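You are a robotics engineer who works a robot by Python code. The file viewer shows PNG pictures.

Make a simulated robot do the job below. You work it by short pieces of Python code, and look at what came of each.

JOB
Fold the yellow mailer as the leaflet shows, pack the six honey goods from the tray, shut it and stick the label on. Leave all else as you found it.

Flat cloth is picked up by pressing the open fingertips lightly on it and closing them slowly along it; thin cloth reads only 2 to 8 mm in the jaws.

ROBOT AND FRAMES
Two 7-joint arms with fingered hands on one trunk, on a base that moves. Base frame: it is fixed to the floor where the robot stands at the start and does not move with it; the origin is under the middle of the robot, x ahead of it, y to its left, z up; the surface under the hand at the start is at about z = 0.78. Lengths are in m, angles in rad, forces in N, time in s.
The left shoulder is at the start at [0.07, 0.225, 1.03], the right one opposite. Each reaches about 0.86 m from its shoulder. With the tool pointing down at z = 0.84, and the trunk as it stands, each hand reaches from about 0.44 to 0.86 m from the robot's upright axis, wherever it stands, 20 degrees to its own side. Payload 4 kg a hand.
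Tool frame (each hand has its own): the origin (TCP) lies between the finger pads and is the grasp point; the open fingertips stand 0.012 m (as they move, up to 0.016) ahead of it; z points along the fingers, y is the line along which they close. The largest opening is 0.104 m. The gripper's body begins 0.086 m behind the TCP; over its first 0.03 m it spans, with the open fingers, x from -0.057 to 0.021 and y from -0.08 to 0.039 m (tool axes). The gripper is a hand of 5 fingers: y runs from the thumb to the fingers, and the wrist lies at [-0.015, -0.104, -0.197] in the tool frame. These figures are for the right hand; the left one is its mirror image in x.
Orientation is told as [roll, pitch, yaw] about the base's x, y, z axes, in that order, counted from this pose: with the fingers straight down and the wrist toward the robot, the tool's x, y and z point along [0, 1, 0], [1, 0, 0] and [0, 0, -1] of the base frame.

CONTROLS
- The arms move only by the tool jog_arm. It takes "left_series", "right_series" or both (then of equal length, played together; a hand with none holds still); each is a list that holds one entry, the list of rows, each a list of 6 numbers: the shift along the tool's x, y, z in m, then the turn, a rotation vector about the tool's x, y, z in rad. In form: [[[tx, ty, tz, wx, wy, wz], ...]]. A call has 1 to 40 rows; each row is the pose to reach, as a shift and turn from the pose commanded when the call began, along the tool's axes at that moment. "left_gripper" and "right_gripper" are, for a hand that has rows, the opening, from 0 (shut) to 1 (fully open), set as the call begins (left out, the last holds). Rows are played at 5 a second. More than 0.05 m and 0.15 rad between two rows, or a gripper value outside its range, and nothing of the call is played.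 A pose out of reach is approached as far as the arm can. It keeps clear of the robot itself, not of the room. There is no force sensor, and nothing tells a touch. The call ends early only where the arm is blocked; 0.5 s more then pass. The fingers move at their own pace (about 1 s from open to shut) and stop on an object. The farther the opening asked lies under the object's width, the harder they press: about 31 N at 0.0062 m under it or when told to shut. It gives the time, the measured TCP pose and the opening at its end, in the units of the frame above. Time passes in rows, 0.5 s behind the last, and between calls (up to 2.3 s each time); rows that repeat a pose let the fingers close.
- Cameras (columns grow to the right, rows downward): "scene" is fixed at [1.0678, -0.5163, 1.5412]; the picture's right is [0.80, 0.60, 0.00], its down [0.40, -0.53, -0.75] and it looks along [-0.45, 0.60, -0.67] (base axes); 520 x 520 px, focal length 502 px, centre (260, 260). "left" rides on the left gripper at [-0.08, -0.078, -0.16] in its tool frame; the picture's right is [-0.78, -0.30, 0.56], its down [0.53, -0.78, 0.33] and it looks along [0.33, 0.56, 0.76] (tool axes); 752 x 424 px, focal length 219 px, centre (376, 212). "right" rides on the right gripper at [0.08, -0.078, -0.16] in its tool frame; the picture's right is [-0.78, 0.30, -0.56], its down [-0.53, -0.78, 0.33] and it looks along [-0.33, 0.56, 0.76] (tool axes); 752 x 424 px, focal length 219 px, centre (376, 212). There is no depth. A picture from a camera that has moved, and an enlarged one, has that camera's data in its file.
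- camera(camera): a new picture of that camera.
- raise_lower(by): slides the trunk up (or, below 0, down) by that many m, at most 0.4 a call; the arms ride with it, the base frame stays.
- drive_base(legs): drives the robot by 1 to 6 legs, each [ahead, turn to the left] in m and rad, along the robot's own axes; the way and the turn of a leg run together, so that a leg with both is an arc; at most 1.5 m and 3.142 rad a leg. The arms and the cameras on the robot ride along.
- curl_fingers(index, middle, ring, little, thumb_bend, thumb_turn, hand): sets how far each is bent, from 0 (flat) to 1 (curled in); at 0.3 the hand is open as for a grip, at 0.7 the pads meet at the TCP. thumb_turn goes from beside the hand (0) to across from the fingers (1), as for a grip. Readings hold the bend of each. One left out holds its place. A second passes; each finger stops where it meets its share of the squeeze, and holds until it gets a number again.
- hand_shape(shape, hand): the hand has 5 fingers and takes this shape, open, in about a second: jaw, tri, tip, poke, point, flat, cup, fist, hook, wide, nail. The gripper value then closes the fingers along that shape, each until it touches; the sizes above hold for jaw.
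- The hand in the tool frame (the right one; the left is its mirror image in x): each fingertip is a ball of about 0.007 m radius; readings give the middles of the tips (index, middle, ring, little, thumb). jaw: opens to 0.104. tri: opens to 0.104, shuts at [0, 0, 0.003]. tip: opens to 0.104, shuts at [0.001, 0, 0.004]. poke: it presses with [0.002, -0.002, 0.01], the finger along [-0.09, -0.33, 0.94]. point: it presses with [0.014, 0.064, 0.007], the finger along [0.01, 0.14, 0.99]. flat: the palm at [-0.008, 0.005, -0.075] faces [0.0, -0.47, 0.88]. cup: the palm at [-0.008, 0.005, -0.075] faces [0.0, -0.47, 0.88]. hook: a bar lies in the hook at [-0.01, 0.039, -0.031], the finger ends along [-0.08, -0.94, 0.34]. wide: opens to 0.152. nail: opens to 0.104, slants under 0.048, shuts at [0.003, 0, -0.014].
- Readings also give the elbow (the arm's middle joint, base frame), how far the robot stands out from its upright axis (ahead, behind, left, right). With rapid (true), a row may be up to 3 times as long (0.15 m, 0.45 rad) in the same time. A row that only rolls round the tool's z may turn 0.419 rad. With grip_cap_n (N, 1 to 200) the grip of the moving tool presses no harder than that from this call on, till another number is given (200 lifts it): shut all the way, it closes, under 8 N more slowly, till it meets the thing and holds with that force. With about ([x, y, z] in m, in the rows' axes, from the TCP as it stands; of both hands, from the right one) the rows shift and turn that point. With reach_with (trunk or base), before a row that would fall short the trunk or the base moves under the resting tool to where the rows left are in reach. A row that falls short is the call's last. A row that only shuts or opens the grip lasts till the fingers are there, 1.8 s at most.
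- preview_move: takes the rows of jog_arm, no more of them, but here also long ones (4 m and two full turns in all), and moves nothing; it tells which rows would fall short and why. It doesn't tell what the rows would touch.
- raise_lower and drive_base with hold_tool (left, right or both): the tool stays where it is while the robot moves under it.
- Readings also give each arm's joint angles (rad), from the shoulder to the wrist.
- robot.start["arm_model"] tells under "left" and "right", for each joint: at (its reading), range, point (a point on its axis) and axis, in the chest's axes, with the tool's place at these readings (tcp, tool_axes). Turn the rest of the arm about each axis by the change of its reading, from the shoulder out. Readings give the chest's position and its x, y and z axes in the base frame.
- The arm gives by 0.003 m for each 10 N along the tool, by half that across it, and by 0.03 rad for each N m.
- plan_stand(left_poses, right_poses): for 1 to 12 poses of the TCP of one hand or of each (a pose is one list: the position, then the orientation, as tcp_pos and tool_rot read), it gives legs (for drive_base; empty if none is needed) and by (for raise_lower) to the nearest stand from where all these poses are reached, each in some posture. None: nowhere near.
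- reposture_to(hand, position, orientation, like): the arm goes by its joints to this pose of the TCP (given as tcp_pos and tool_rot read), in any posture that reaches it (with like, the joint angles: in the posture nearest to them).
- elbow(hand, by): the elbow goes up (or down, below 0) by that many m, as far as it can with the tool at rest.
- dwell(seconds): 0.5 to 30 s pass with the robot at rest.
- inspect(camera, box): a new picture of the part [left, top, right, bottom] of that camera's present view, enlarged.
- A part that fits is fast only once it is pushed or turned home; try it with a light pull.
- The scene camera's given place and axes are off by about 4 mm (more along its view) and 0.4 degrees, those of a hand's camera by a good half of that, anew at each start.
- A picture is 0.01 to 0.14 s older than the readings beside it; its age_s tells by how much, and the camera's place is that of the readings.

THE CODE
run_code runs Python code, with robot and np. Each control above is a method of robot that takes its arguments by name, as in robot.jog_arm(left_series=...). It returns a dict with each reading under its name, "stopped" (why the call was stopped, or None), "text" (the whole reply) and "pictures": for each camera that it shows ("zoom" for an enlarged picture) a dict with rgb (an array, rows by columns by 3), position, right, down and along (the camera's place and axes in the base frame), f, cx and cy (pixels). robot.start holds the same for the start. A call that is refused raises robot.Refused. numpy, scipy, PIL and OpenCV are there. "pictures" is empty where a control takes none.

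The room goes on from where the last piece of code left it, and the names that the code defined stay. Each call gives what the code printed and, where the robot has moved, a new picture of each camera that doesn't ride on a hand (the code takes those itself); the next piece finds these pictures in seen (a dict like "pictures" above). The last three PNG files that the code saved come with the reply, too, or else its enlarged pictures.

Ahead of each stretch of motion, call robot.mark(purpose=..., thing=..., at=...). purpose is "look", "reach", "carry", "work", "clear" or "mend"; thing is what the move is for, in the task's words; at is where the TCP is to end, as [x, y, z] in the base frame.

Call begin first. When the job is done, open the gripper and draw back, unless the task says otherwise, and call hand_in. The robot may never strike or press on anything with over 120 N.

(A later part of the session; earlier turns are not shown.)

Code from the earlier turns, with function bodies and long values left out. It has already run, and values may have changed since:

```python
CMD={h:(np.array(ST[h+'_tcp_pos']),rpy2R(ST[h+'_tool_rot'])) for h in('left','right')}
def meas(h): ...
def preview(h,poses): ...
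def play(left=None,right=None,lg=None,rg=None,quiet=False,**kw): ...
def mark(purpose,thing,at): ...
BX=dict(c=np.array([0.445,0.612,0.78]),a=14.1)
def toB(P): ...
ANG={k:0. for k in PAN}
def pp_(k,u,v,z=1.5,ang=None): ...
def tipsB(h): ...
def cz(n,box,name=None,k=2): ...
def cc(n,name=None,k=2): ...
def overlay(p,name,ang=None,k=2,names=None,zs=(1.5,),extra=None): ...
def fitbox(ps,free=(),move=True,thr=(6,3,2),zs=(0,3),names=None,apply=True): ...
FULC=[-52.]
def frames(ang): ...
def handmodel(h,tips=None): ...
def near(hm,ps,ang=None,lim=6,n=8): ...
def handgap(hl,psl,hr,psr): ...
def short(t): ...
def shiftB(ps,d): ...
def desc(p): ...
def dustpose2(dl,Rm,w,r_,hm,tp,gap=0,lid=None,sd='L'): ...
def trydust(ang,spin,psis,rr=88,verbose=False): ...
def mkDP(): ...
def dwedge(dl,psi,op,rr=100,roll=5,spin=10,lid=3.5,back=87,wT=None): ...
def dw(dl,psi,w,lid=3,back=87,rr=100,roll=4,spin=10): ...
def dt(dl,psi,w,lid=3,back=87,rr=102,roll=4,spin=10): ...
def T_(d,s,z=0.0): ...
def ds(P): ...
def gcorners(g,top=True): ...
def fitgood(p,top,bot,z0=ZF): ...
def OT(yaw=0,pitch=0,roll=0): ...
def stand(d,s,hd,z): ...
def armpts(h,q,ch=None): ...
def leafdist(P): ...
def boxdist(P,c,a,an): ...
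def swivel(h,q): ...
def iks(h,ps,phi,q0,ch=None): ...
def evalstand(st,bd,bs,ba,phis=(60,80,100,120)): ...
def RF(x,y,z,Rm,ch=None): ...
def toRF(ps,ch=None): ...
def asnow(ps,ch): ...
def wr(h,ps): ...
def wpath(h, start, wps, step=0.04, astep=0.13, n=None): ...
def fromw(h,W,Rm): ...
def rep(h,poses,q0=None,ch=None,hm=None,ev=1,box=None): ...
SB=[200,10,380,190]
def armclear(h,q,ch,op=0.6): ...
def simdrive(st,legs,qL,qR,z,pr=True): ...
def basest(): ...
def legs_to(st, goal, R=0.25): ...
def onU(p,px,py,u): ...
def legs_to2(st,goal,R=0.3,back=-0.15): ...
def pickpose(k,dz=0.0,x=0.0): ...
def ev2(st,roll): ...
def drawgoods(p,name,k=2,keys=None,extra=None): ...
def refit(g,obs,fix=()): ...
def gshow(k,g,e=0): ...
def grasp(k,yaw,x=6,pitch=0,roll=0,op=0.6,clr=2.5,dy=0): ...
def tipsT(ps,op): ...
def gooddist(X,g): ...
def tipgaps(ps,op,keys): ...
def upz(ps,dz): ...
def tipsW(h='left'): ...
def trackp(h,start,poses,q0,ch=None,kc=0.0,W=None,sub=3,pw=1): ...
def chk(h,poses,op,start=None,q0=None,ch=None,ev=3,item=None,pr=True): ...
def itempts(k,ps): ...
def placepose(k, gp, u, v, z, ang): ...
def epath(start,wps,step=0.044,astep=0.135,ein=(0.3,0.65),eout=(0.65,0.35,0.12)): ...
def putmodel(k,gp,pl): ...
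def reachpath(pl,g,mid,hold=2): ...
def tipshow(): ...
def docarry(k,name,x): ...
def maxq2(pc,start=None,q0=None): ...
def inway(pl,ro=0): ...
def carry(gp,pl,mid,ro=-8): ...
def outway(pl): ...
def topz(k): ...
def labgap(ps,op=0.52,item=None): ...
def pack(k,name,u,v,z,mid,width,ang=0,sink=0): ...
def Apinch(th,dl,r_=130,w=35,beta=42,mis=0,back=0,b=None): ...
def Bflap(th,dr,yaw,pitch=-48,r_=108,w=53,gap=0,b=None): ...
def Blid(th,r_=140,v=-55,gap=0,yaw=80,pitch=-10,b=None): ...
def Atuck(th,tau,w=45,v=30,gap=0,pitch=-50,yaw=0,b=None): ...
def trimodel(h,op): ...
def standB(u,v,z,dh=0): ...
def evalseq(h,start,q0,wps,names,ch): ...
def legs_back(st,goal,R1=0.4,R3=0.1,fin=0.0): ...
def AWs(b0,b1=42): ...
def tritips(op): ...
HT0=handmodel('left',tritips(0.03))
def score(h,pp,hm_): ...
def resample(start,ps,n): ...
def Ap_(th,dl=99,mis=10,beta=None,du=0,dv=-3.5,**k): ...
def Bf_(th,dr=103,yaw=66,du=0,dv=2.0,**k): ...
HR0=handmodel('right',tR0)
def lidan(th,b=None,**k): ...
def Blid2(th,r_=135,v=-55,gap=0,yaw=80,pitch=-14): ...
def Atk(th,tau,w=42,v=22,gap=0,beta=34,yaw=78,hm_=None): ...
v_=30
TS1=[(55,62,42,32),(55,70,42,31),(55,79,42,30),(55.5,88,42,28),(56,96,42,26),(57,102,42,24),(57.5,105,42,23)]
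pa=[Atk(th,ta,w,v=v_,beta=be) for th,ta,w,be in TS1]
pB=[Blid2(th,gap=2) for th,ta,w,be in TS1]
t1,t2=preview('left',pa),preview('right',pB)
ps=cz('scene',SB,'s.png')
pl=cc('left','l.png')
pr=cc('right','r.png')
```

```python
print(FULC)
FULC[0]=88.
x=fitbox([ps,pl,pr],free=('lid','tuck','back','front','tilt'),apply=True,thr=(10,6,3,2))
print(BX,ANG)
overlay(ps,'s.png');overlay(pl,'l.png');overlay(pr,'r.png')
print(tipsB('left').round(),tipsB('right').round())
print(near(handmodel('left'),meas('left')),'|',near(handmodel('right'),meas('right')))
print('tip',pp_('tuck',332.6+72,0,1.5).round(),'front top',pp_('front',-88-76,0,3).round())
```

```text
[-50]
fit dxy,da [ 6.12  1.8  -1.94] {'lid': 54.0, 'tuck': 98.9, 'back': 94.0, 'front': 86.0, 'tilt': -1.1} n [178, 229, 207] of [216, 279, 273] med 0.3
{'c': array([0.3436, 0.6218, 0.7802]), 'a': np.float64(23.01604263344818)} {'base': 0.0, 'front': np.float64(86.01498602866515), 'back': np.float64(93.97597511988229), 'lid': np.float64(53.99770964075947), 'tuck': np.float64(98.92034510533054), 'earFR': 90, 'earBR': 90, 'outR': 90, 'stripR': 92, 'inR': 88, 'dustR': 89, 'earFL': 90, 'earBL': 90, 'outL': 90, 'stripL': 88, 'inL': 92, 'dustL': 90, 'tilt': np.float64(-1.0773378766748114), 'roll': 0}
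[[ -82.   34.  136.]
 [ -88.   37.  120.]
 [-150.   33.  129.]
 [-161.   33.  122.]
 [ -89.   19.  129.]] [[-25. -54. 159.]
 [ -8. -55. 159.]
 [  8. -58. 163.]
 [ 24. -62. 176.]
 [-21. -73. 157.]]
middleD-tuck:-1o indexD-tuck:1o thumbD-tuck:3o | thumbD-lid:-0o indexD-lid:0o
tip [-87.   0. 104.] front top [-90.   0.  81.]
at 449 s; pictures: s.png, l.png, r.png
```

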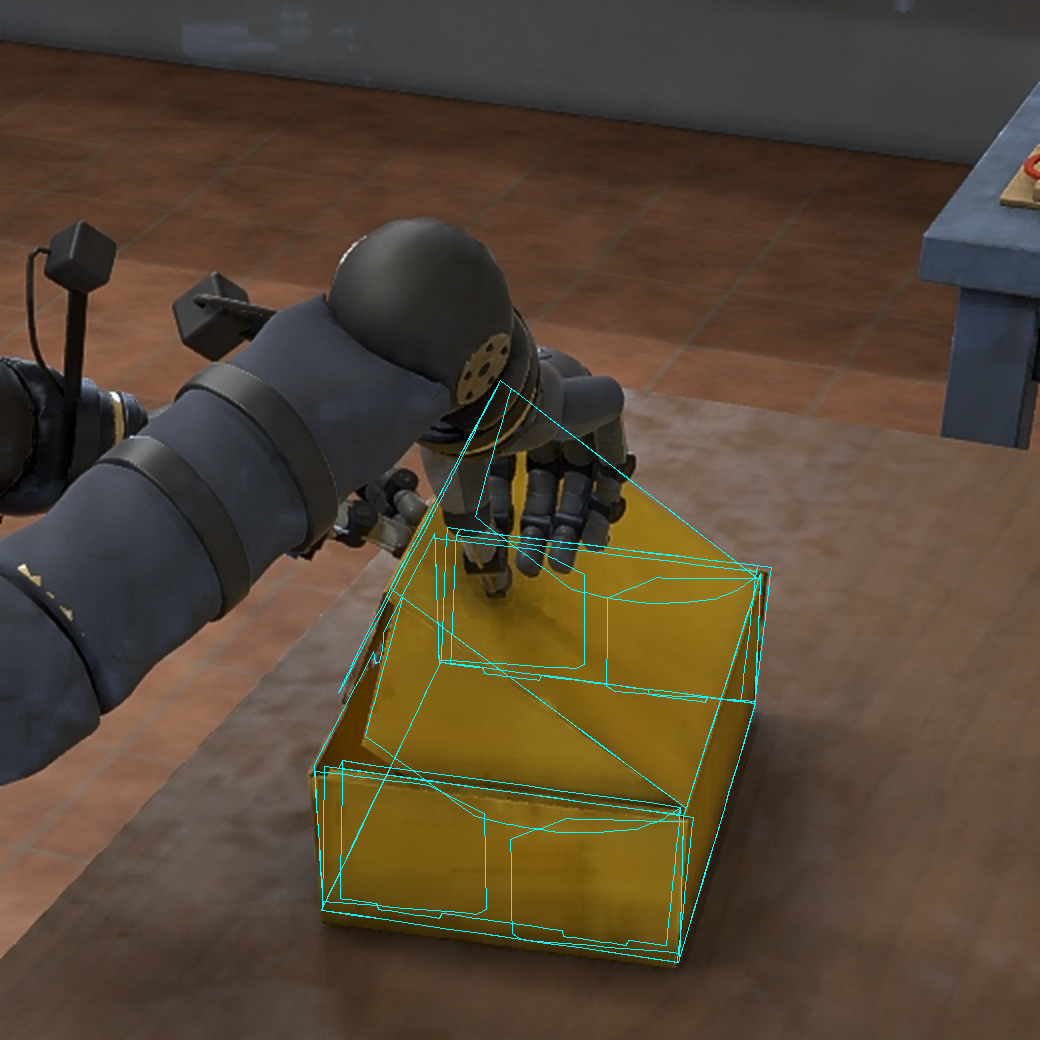

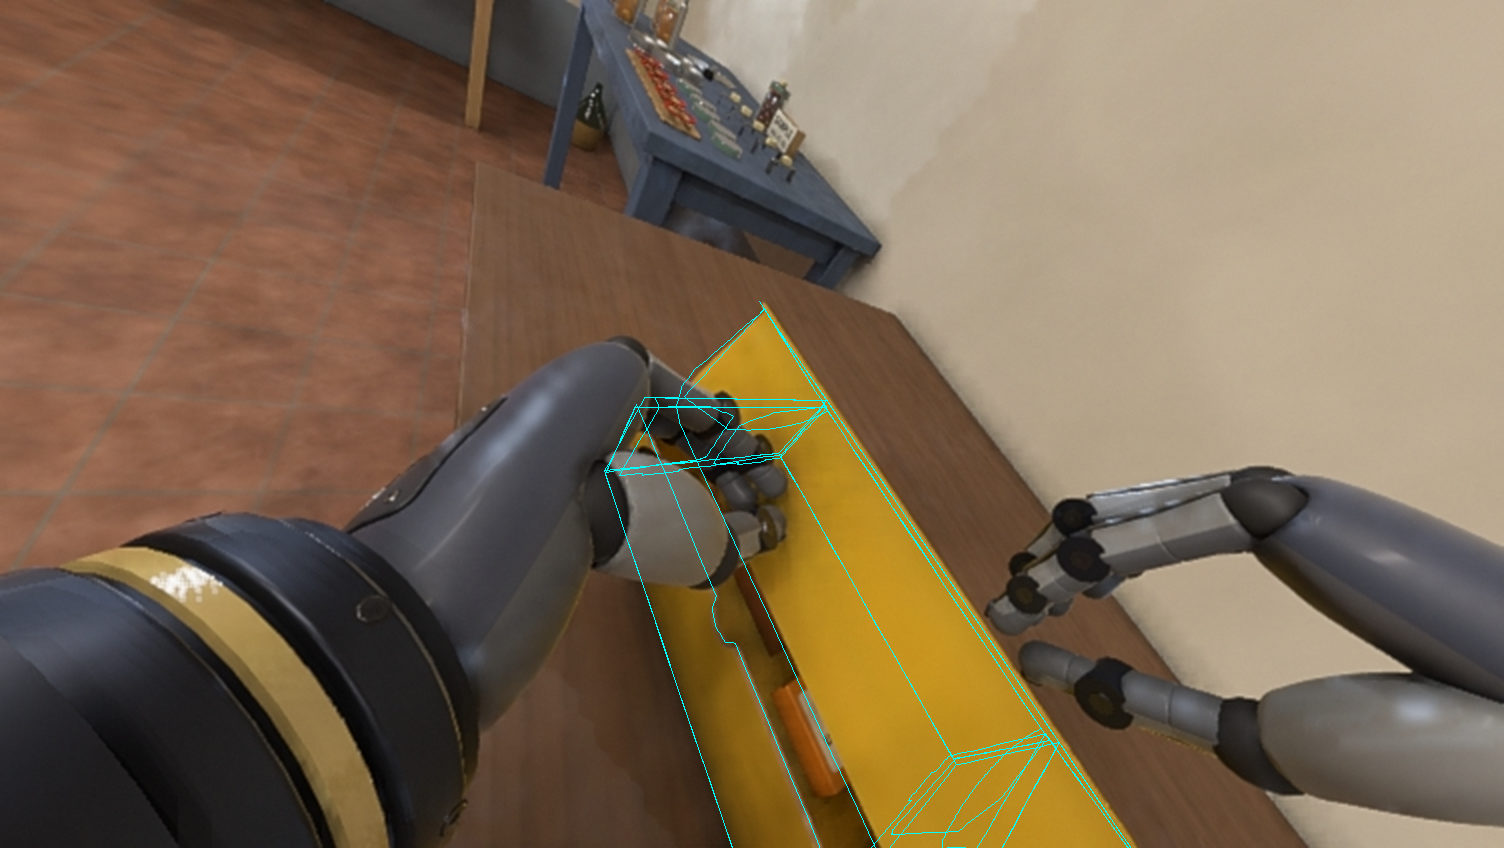

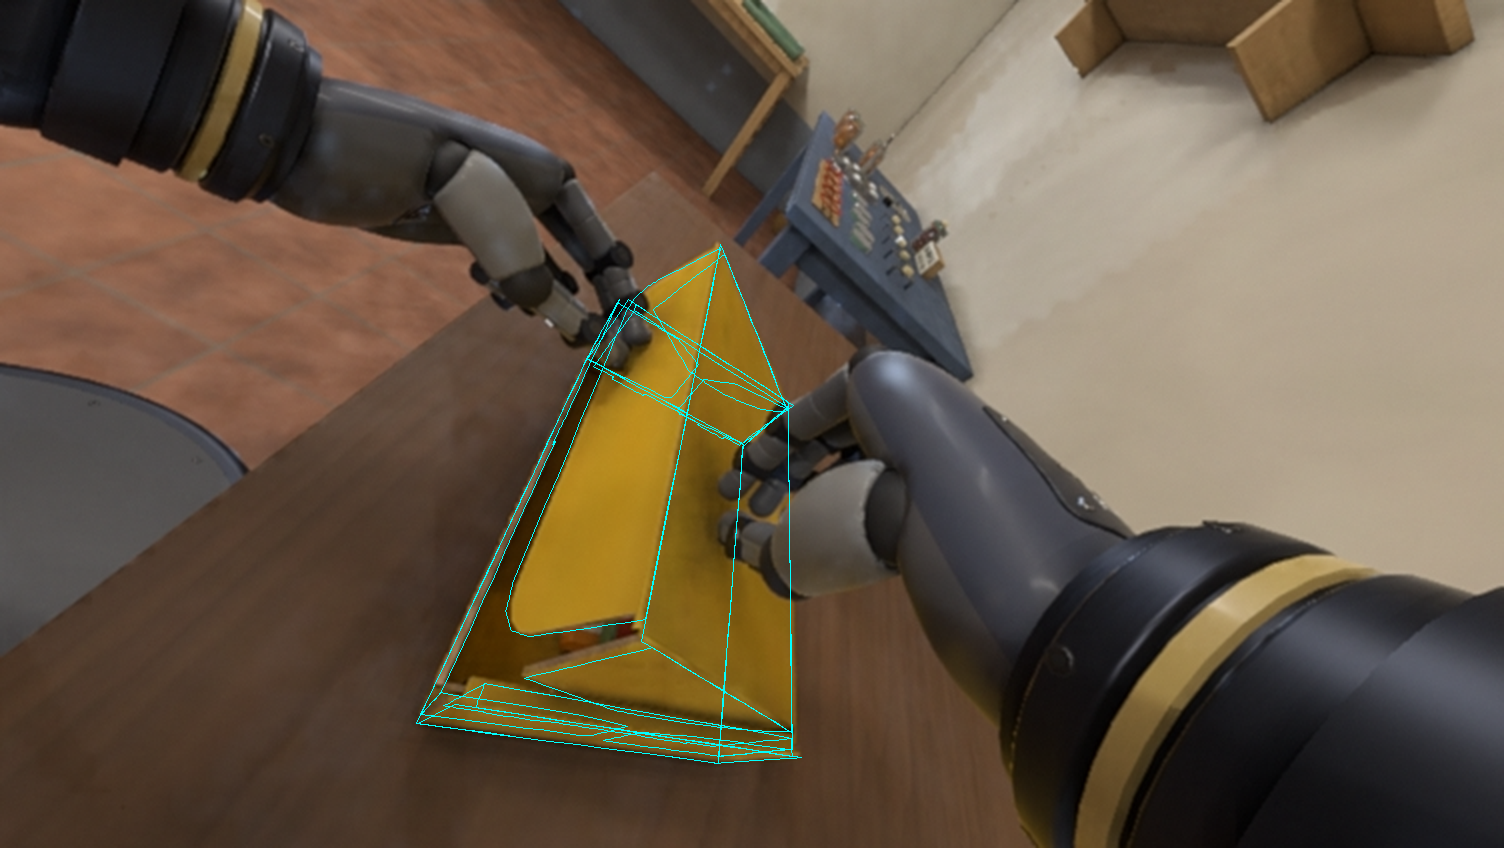

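```python
ANG['tilt']=0
x=fitbox([ps,pl,pr],free=('lid','tuck','back','front'),apply=True,thr=(6,3,2))
BK=[ANG['back']]
def lidan(th,b=None,**k):
    b=BK[0] if b is None else b
    return dict(ANG,back=b,lid=th+90-b,**k)
th0=ANG['lid']+ANG['back']-90;print(th0,BK,'tip',pp_('tuck',332.6+72,0,1.5).round(),'front top',pp_('front',-88-76,0,3).round())
print(near(handmodel('left'),meas('left')),'|',near(handmodel('right'),meas('right')))
print(desc(CMD['left']),desc(meas('left')),desc(CMD['right']))
Rr,t=frames(ANG)['tuck'];print('tips in tuck',((tipsB('left')-t)@Rr-[332.6,0,0]).round(1))
Rr,t=frames(ANG)['lid'];print('tips in lid',((tipsB('right')-t)@Rr-[163.8,0,0]).round(1))
for th,ta,w,be in [(th0,ANG['tuck'],42,23),(58.5,103,42,20),(59.5,107,42,17),(61,110,42,14),(62.5,112,42,12),(66,110,42,11),(69,106,40,11)]:
    a=Atk(th,ta,w,v=28,beta=be,yaw=80);an=lidan(th,tuck=ta);b=Blid2(th,yaw=82,gap=1)
    print(round(th),round(ta),desc(a),near(HT0,a,an,lim=15,n=4),'|','tip',pp_('tuck',332.6+72,0,1.5,an).round(),desc(b))
```

```text
fit dxy,da [ 0.72  0.54 -0.03] {'lid': 53.4, 'tuck': 98.9, 'back': 93.5, 'front': 88.0} n [177, 229, 213] of [216, 279, 273] med 0.37
56.8823143223762 [np.float64(93.50179862977505)] tip [-88.   0. 104.] front top [-89.   0.  78.]
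middleD-tuck:-1o indexD-tuck:1o thumbD-tuck:3o | thumbD-lid:-0o indexD-lid:0o
([-90.0, 28.0, 133.0], [80.0, -0.0, -67.0]) ([-90.0, 28.0, 130.0], [80.0, -0.0, -67.0]) ([-20.0, -65.0, 161.0], [82.0, -14.0, 0.0])
tips in tuck [[ 40.7  33.5  -7.7]
 [ 57.9  36.9  -6.2]
 [ 75.6  32.2 -66.7]
 [ 86.   32.6 -73.1]
 [ 50.   18.9 -10.5]]
tips in lid [[136.4 -54.3  -7.3]
 [121.5 -55.3 -16.9]
 [110.6 -57.9 -28.7]
 [104.2 -61.9 -48.2]
 [131.3 -73.3  -7.5]]
57 99 ([-89.0, 28.0, 137.0], [80.0, 0.0, -67.0]) middleD-tuck:0o indexD-tuck:1o thumbD-tuck:5o middleM-tuck:10o | tip [-88.   0. 104.] ([-19.0, -64.0, 161.0], [82.0, -14.0, -0.0])
58 103 ([-88.0, 28.0, 130.0], [80.0, 0.0, -70.0]) indexD-tuck:-0o middleD-tuck:0o thumbD-tuck:5o middleM-tuck:10o | tip [-84.   0.  97.] ([-21.0, -64.0, 158.0], [82.0, -14.0, -0.0])
60 107 ([-86.0, 28.0, 126.0], [80.0, 0.0, -73.0]) indexD-tuck:-0o middleD-tuck:1o thumbD-tuck:5o middleM-tuck:11o | tip [-79.   0.  93.] ([-23.0, -64.0, 156.0], [82.0, -14.0, -0.0])
61 110 ([-86.0, 29.0, 120.0], [80.0, 0.0, -76.0]) indexD-tuck:0o middleD-tuck:1o thumbD-tuck:5o middleM-tuck:11o | tip [-76.   0.  88.] ([-25.0, -64.0, 153.0], [82.0, -14.0, -0.0])
62 112 ([-86.0, 29.0, 115.0], [80.0, 0.0, -78.0]) indexD-tuck:0o middleD-tuck:2o thumbD-tuck:5o middleM-tuck:12o | tip [-73.   0.  84.] ([-27.0, -64.0, 150.0], [82.0, -14.0, -0.0])
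66 110 ([-89.0, 29.0, 106.0], [80.0, 0.0, -79.0]) indexD-tuck:0o middleD-tuck:2o thumbD-tuck:6o middleD-front:11i | tip [-76.   0.  74.] ([-31.0, -64.0, 144.0], [82.0, -14.0, -0.0])
69 106 ([-93.0, 29.0, 100.0], [80.0, 0.0, -79.0]) indexD-tuck:-0o middleD-tuck:1o middleD-front:4i thumbD-tuck:5o | tip [-81.   0.  66.] ([-34.0, -64.0, 137.0], [82.0, -14.0, -0.0])
at 449 s; pictures: none, as the robot has not moved
```

```python
TS2=[(58.2,103,45,20),(59.5,107,45,17),(61,110,45,14),(62.5,112,44,12)]
pa=[Atk(th,ta,w,v=28,beta=be,yaw=80) for th,ta,w,be in TS2]
pB=[Blid2(th,yaw=82,gap=0) for th,ta,w,be in TS2]
t1,t2=preview('left',pa),preview('right',pB);print(short(t1),short(t2))
if t1.startswith('every') and t2.startswith('every'):
    mark('work','tuck flap of the yellow mailer',pa[-1][0])
    r=play(left=pa,right=pB)
    print(tipsB('left').round(),tipsB('right').round())
```

```text
every row is in reach every row is in reach
left tcp [0.2544 0.617  0.8886] rpy [-78.2  -0.6 103.3] err mm [ 0.1  1.9 -4.9] deg [ 0.6 -0.   0.3] gap 0.0029 q [ 0.05  0.16 -1.02  2.11 -1.28 -1.62  2.59]
right tcp [0.3462 0.5527 0.9297] rpy [ -0.4 -13.9 105. ] err mm [ 1.6  0.3 -0. ] deg [ 0.  -0.4 -0.1] gap 0.0012 q [ 1.05  0.63 -0.99  1.79 -1.56  1.08  2.67]
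[[ -78.   39.  116.]
 [ -82.   39.   98.]
 [-145.   34.   95.]
 [-153.   34.   86.]
 [ -84.   21.  108.]] [[-31. -55. 148.]
 [-13. -56. 148.]
 [  3. -59. 152.]
 [ 19. -63. 164.]
 [-27. -72. 144.]]
at 450 s; pictures: scene
```

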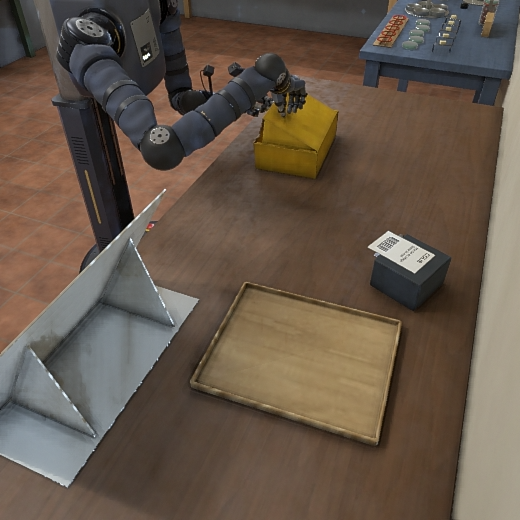

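```python
ps=cz('scene',SB,'s.png'); pl=cc('left','l.png'); pr=cc('right','r.png')
ANG.update(lidan(62.5,tuck=108,dustL=90))
fitbox([ps,pl,pr],free=('lid','tuck','back'),apply=True,thr=(10,6,3,2))
print('tip',pp_('tuck',332.6+72,0,1.5).round(),'front top',pp_('front',-88-76,0,3).round())
print(near(handmodel('left'),meas('left')),'|',near(handmodel('right'),meas('right')))
```

```text
fit dxy,da [ 7.    1.45 -3.86] {'lid': 59.9, 'tuck': 102.0, 'back': 94.2} n [189, 178, 177] of [248, 286, 225] med 0.37
tip [-87.   0.  81.] front top [-89.   0.  78.]
middleD-tuck:-0o indexD-tuck:1o thumbD-tuck:3o | thumbD-lid:2o indexD-lid:4o
at 451 s; pictures: s.png, l.png, r.png
```

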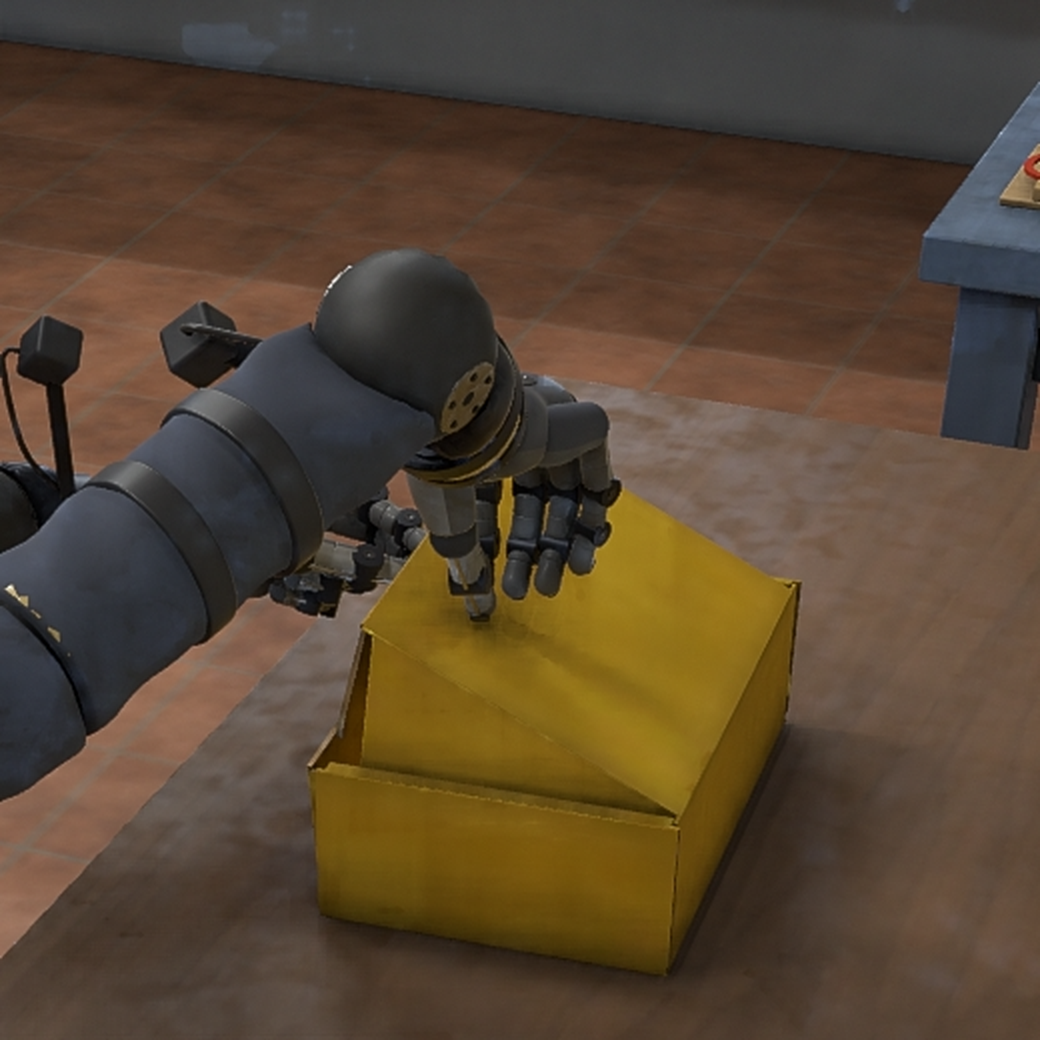

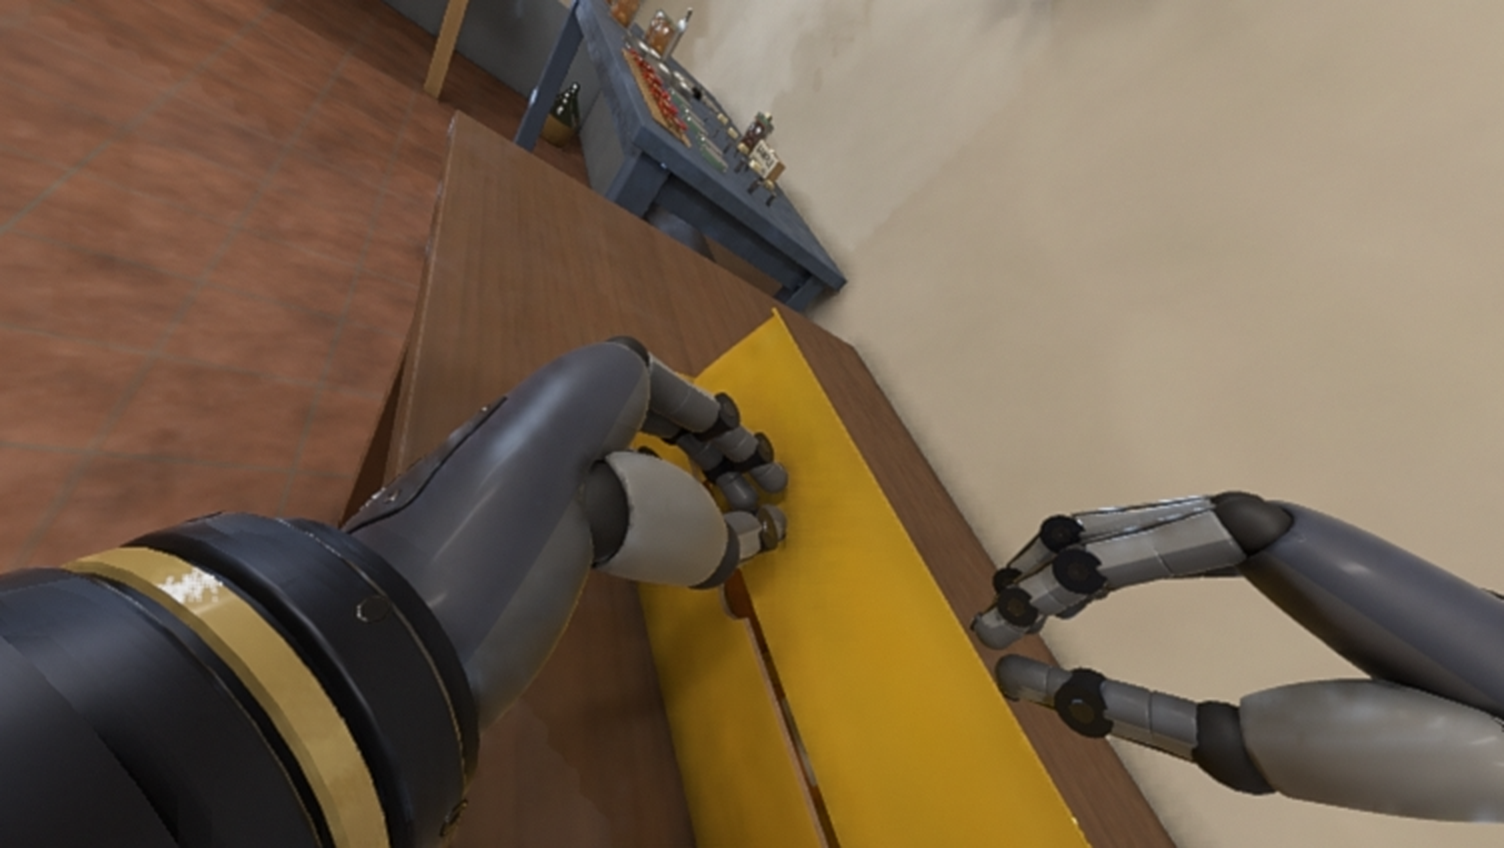

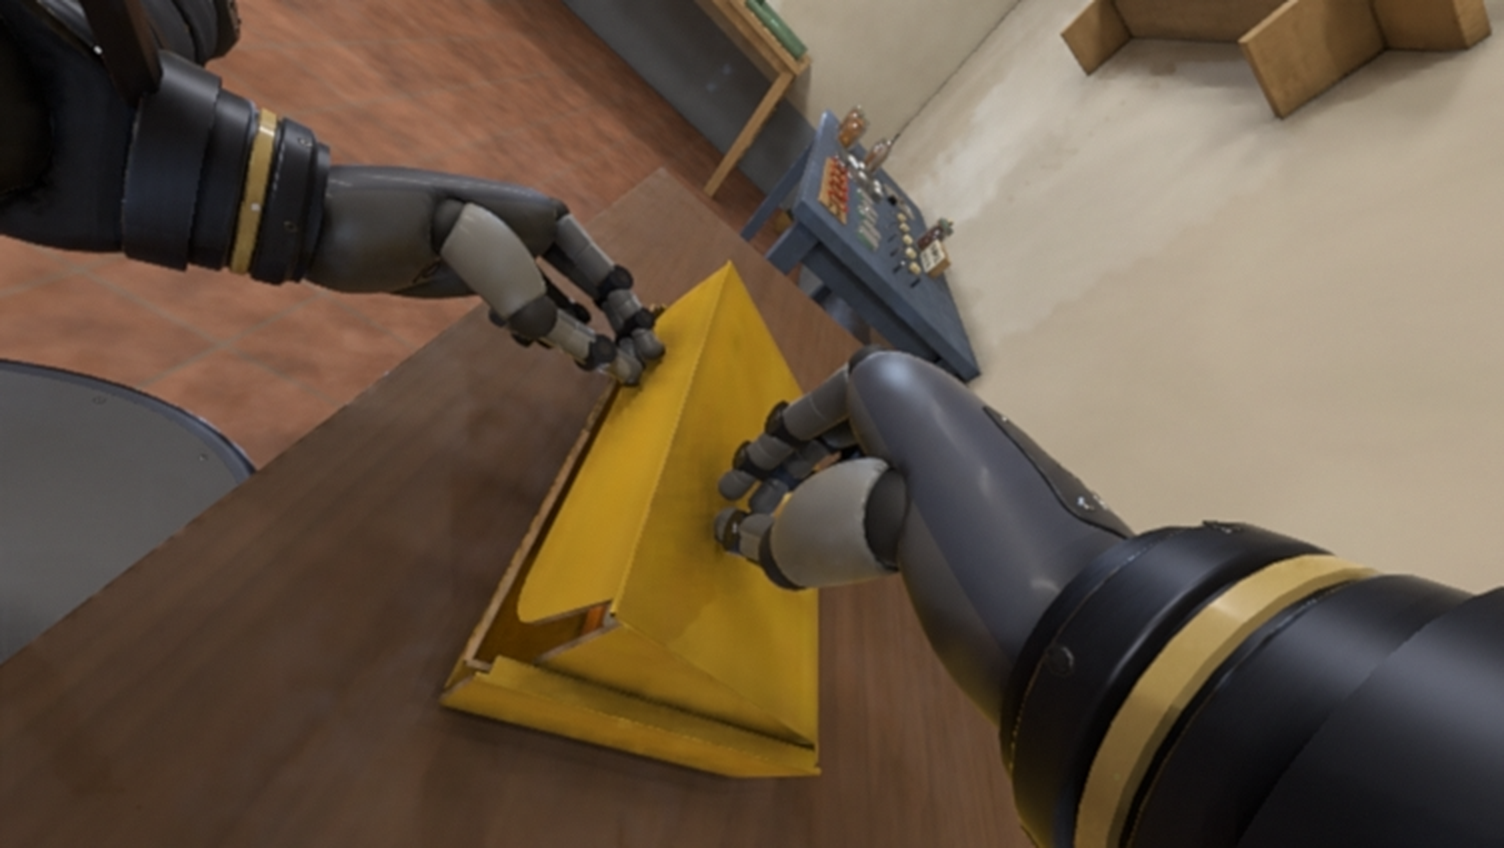

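```python
zr=cz('right',[200,170,360,370],'zr.png'); zl=cz('left',[320,260,480,424],'zl.png'); zs=cz('scene',[245,105,295,155],'zs.png')
print(zr['rgb'].shape,zl['rgb'].shape,zs['rgb'].shape, toB(zr['position']).round(),toB(zl['position']).round(),toB(zs['position']).round())
```

```text
(424, 752, 3) (424, 752, 3) (520, 520, 3) [-117. -169.  286.] [-235.  -38.  219.] [  301. -1305.   750.]
at 451 s; pictures: zr.png, zl.png, zs.png
```

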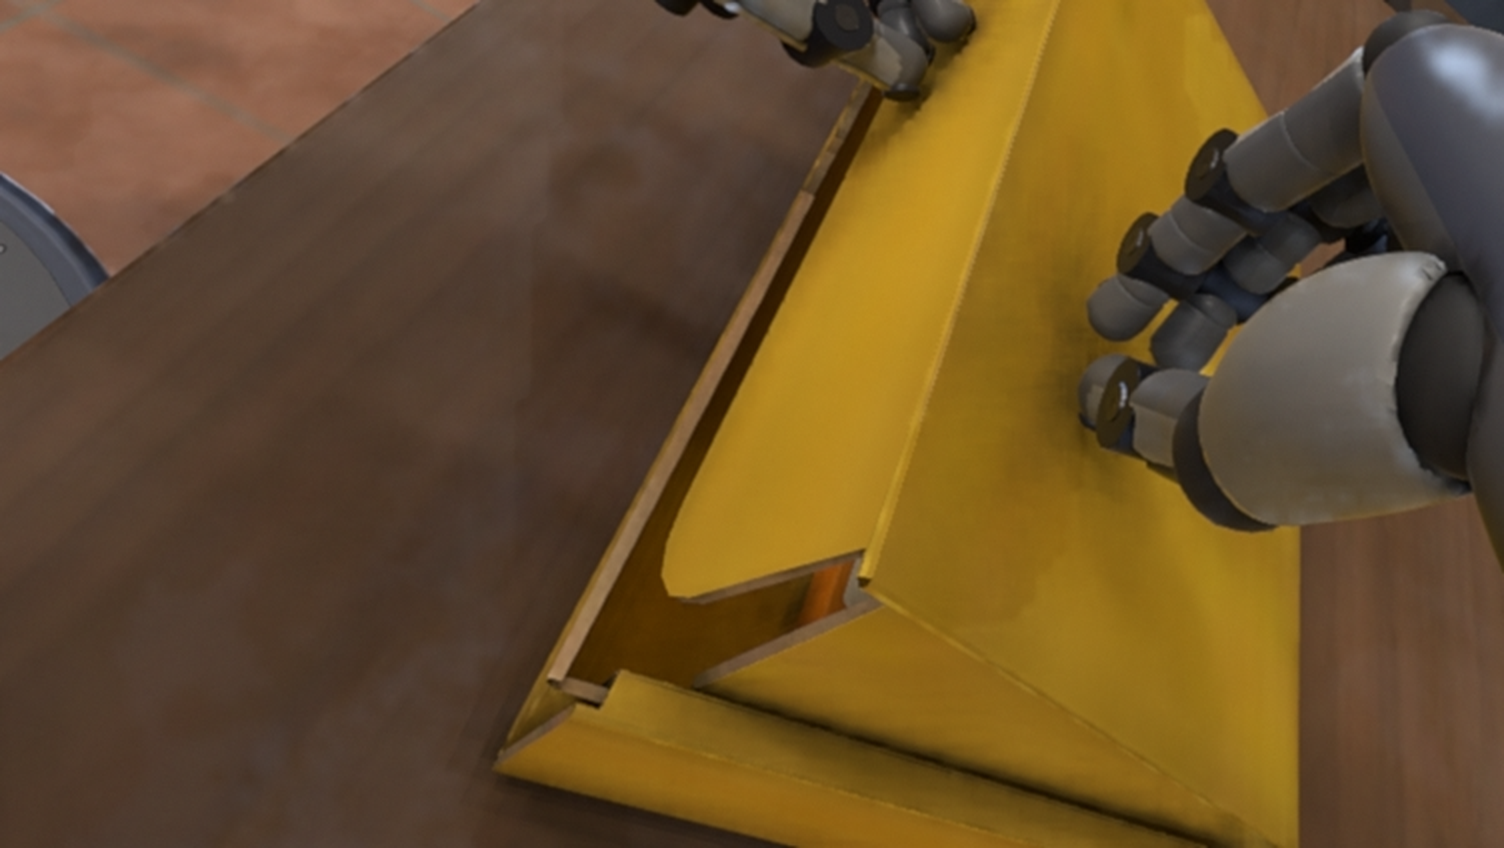

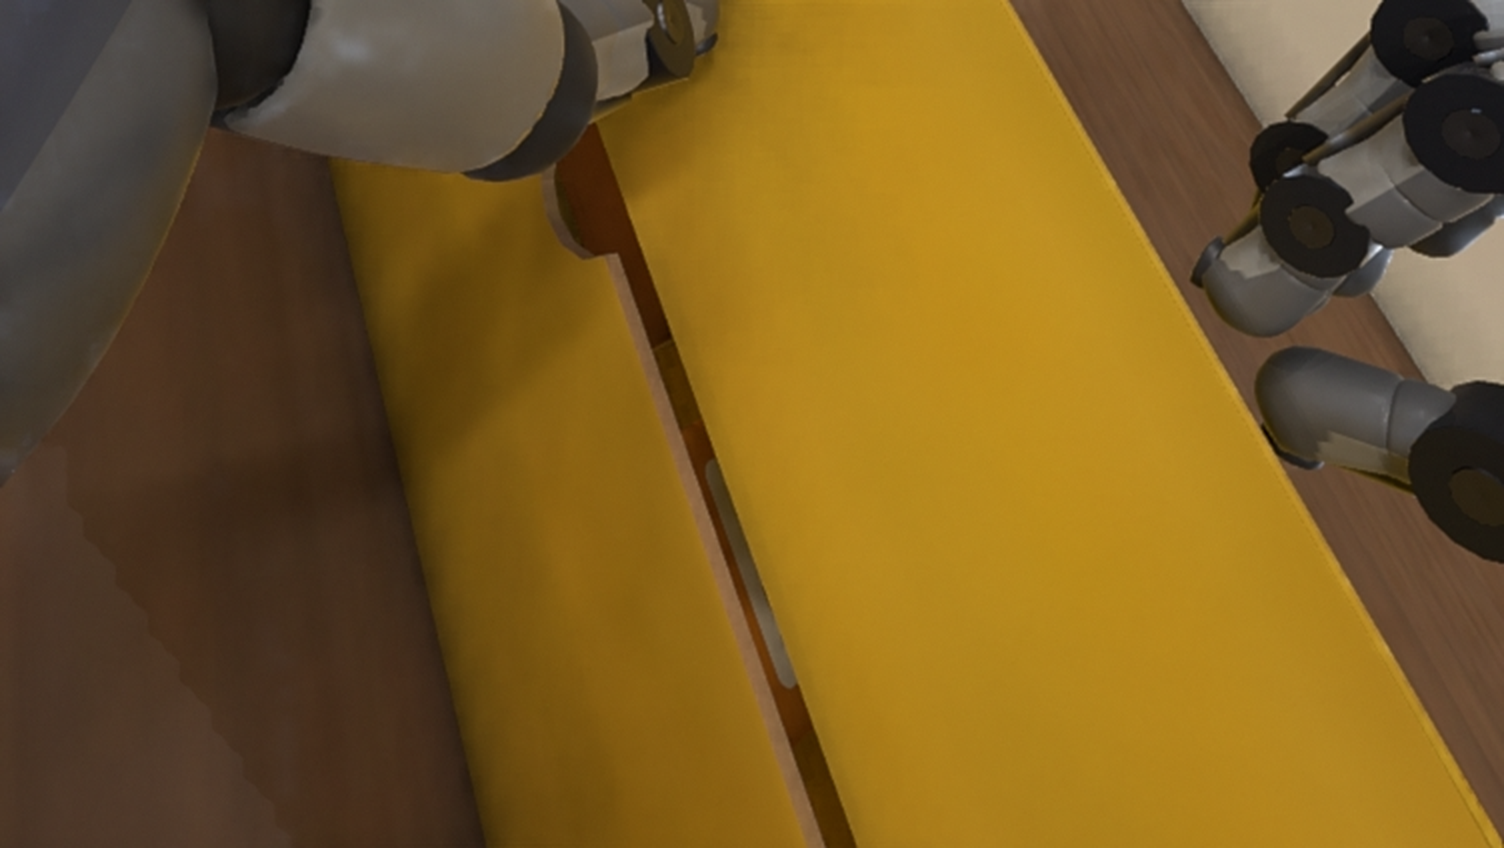

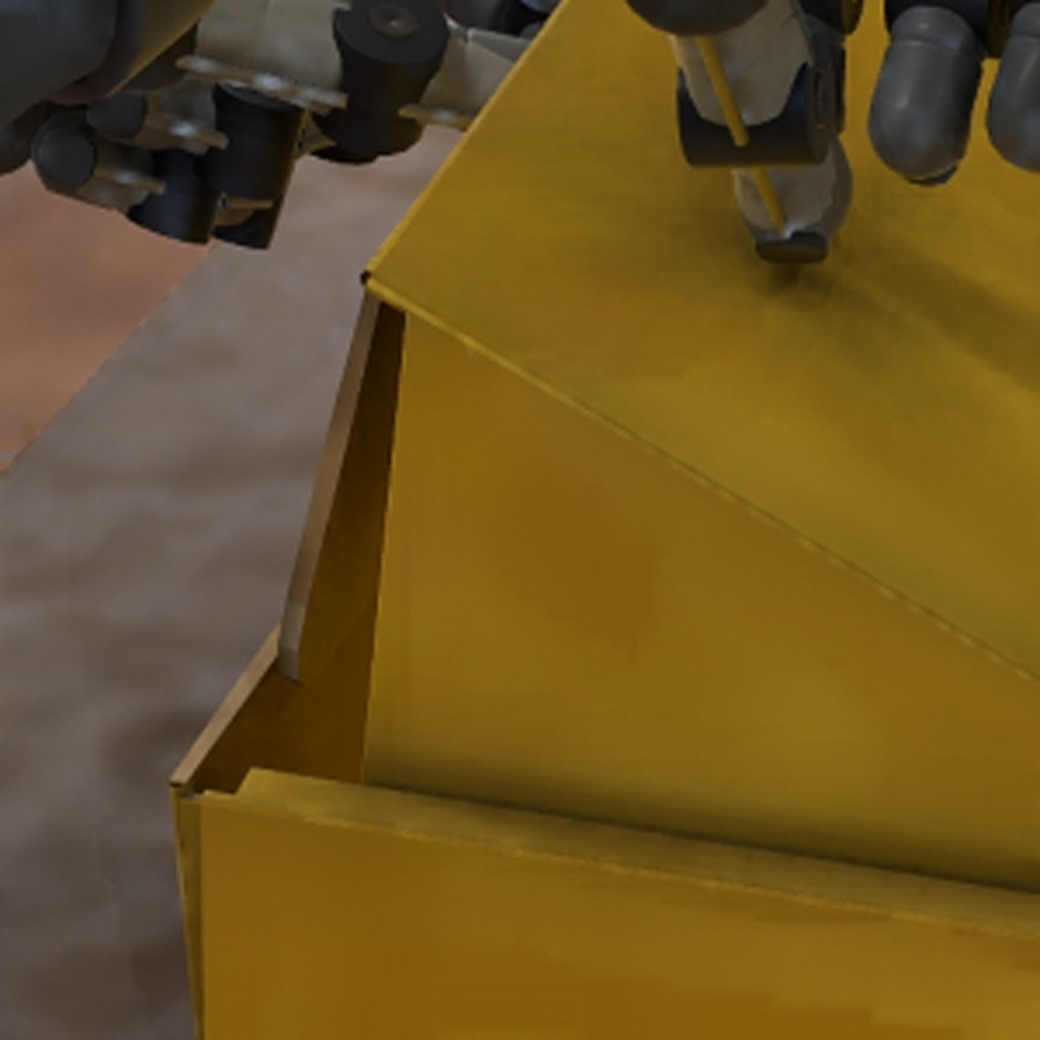

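```python
BK[0]=ANG['back'];th0=ANG['lid']+ANG['back']-90;print(th0,BK)
print(desc(CMD['left']),desc(meas('left')),desc(CMD['right']),desc(meas('right')))
Rr,t=frames(ANG)['lid'];print('tips in lid',((tipsB('right')-t)@Rr-[163.8,0,0]).round(1))
yB=desc(CMD['right'])[1][0];vB=((tipsB('right')-t)@Rr)[0,1]
THS=[(66,94),(68.5,94),(71,94),(74,93.5),(78,93),(82,92),(85.5,91.5),(88,91),(89.5,91)]
pB=[]
for th,b in THS:
    BK[0]=b;pB.append(Blid2(th,r_=137,v=vB,yaw=yB,gap=0))
A0=CMD['left']
pa=[shiftB(A0,d) for d in [(0.5,0,-2),(0.5,0,-3),(-2,0,-2),(-12,0,3),(-27,0,10),(-40,0,17),(-48,0,22),(-52,0,24),(-53,0,25)]]
for (th,b),a,bb in zip(THS,pa,pB):
    BK[0]=b;an=lidan(th,tuck=max(90,102-(th-64)*0.9))
    print(th,desc(bb),desc(a),near(HT0,shiftB(a,(0,0,-4)),an,lim=10,n=3),'tip',pp_('tuck',332.6+72,0,1.5,an).round(),handgap(HT0,a,HR0,bb))
print(short(preview('left',pa)),short(preview('right',pB)))
```

```text
64.11436395003858 [np.float64(94.1948163877496)]
([-95.0, 24.0, 113.0], [84.0, -0.0, -78.0]) ([-94.0, 25.0, 108.0], [84.0, -1.0, -78.0]) ([-30.0, -65.0, 150.0], [86.0, -14.0, 0.0]) ([-28.0, -65.0, 149.0], [86.0, -14.0, -0.0])
tips in lid [[135.4 -56.3 -11.2]
 [119.4 -56.2 -18.9]
 [107.  -57.7 -29.3]
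 [ 98.  -60.6 -47.9]
 [129.6 -73.1  -9.9]]
66 ([-33.0, -65.0, 143.0], [86.0, -14.0, -0.0]) ([-94.0, 24.0, 111.0], [84.0, -0.0, -78.0]) middleD-tuck:-2o indexD-tuck:-1o thumbD-tuck:2o tip [-89.   0.  76.] (79, 'thumbD', 'indexD')
68.5 ([-36.0, -65.0, 138.0], [86.0, -14.0, -0.0]) ([-94.0, 24.0, 110.0], [84.0, -0.0, -78.0]) middleD-tuck:-3o indexD-tuck:-2o thumbD-tuck:1o tip [-91.   0.  69.] (76, 'thumbD', 'indexD')
71 ([-38.0, -65.0, 133.0], [86.0, -14.0, -0.0]) ([-97.0, 24.0, 111.0], [84.0, -0.0, -78.0]) middleD-tuck:-1o indexD-tuck:-0o thumbD-tuck:3o tip [-94.   0.  62.] (75, 'thumbD', 'indexD')
74 ([-40.0, -65.0, 126.0], [86.0, -14.0, -0.0]) ([-107.0, 24.0, 116.0], [84.0, -0.0, -78.0])  tip [-95.   0.  54.] (78, 'thumbD', 'indexD')
78 ([-42.0, -65.0, 118.0], [86.0, -14.0, -0.0]) ([-122.0, 24.0, 123.0], [84.0, -0.0, -78.0])  tip [-96.   0.  42.] (85, 'thumbD', 'indexM')
82 ([-43.0, -65.0, 109.0], [86.0, -14.0, -0.0]) ([-135.0, 24.0, 130.0], [84.0, -0.0, -78.0])  tip [-92.   0.  30.] (91, 'thumbD', 'indexM')
85.5 ([-44.0, -65.0, 101.0], [86.0, -14.0, -0.0]) ([-143.0, 24.0, 135.0], [84.0, -0.0, -78.0])  tip [-88.   0.  19.] (95, 'thumbD', 'indexP')
88 ([-44.0, -65.0, 95.0], [86.0, -14.0, -0.0]) ([-147.0, 24.0, 137.0], [84.0, -0.0, -78.0])  tip [-85.   0.  11.] (98, 'thumbD', 'indexP')
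89.5 ([-44.0, -65.0, 92.0], [86.0, -14.0, -0.0]) ([-148.0, 24.0, 138.0], [84.0, -0.0, -78.0])  tip [-83.   0.   7.] (98, 'thumbD', 'indexP')
every row is in reach every row is in reach
at 451 s; pictures: scene
```

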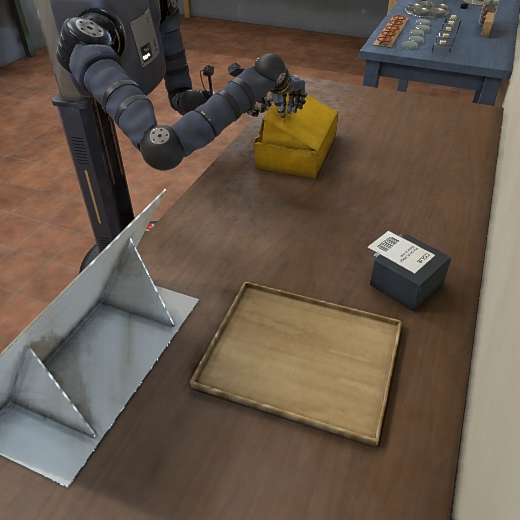

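```python
mark('work','lid of the yellow mailer',pB[-1][0])
r=play(left=pa,right=pB)
print(tipsB('left').round(),tipsB('right').round())
```

```text
left tcp [0.2053 0.6003 0.914 ] rpy [-78.   -0.5 103.4] err mm [ 1.1  2.6 -4.5] deg [0.5 0.1 0.4] gap 0.0018 q [-0.04  0.17 -1.11  2.26 -1.4  -1.7   2.5 ]
right tcp [0.3316 0.5481 0.8733] rpy [ -0.2 -13.9 104.9] err mm [0.8 0.7 1.2] deg [-0.1 -0.2 -0.3] gap 0.0018 q [ 0.94  0.65 -1.03  1.82 -1.62  0.99  2.62]
[[-141.   33.  141.]
 [-143.   34.  124.]
 [-206.   25.  121.]
 [-214.   25.  112.]
 [-144.   17.  133.]] [[-49. -56.  91.]
 [-32. -56.  91.]
 [-16. -57.  95.]
 [  0. -60. 108.]
 [-45. -73.  87.]]
at 453 s; pictures: scene
```

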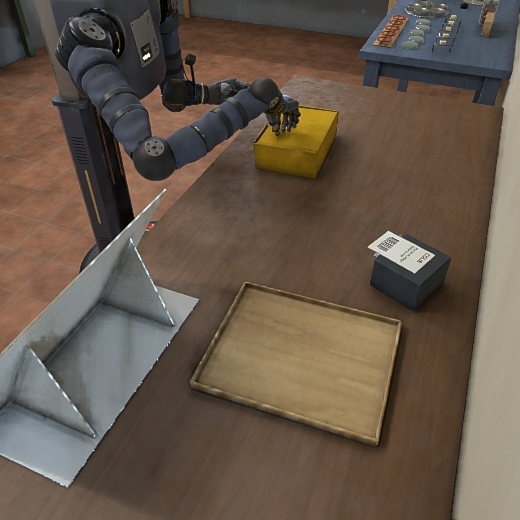

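```python
ps=cz('scene',SB,'s.png'); pl=cc('left','l.png'); pr=cc('right','r.png')
BK[0]=91;ANG.update(lidan(89,tuck=88,dustL=90))
fitbox([ps,pl,pr],free=('lid','back','front'),apply=True,thr=(10,6,3,2))
print(near(handmodel('right'),meas('right')))
```

```text
fit dxy,da [-0.4   0.29 -0.07] {'lid': 88.6, 'back': 92.1, 'front': 87.9} n [238, 152, 250] of [280, 284, 330] med 0.3
thumbD-lid:3o
at 453 s; pictures: s.png, l.png, r.png
```

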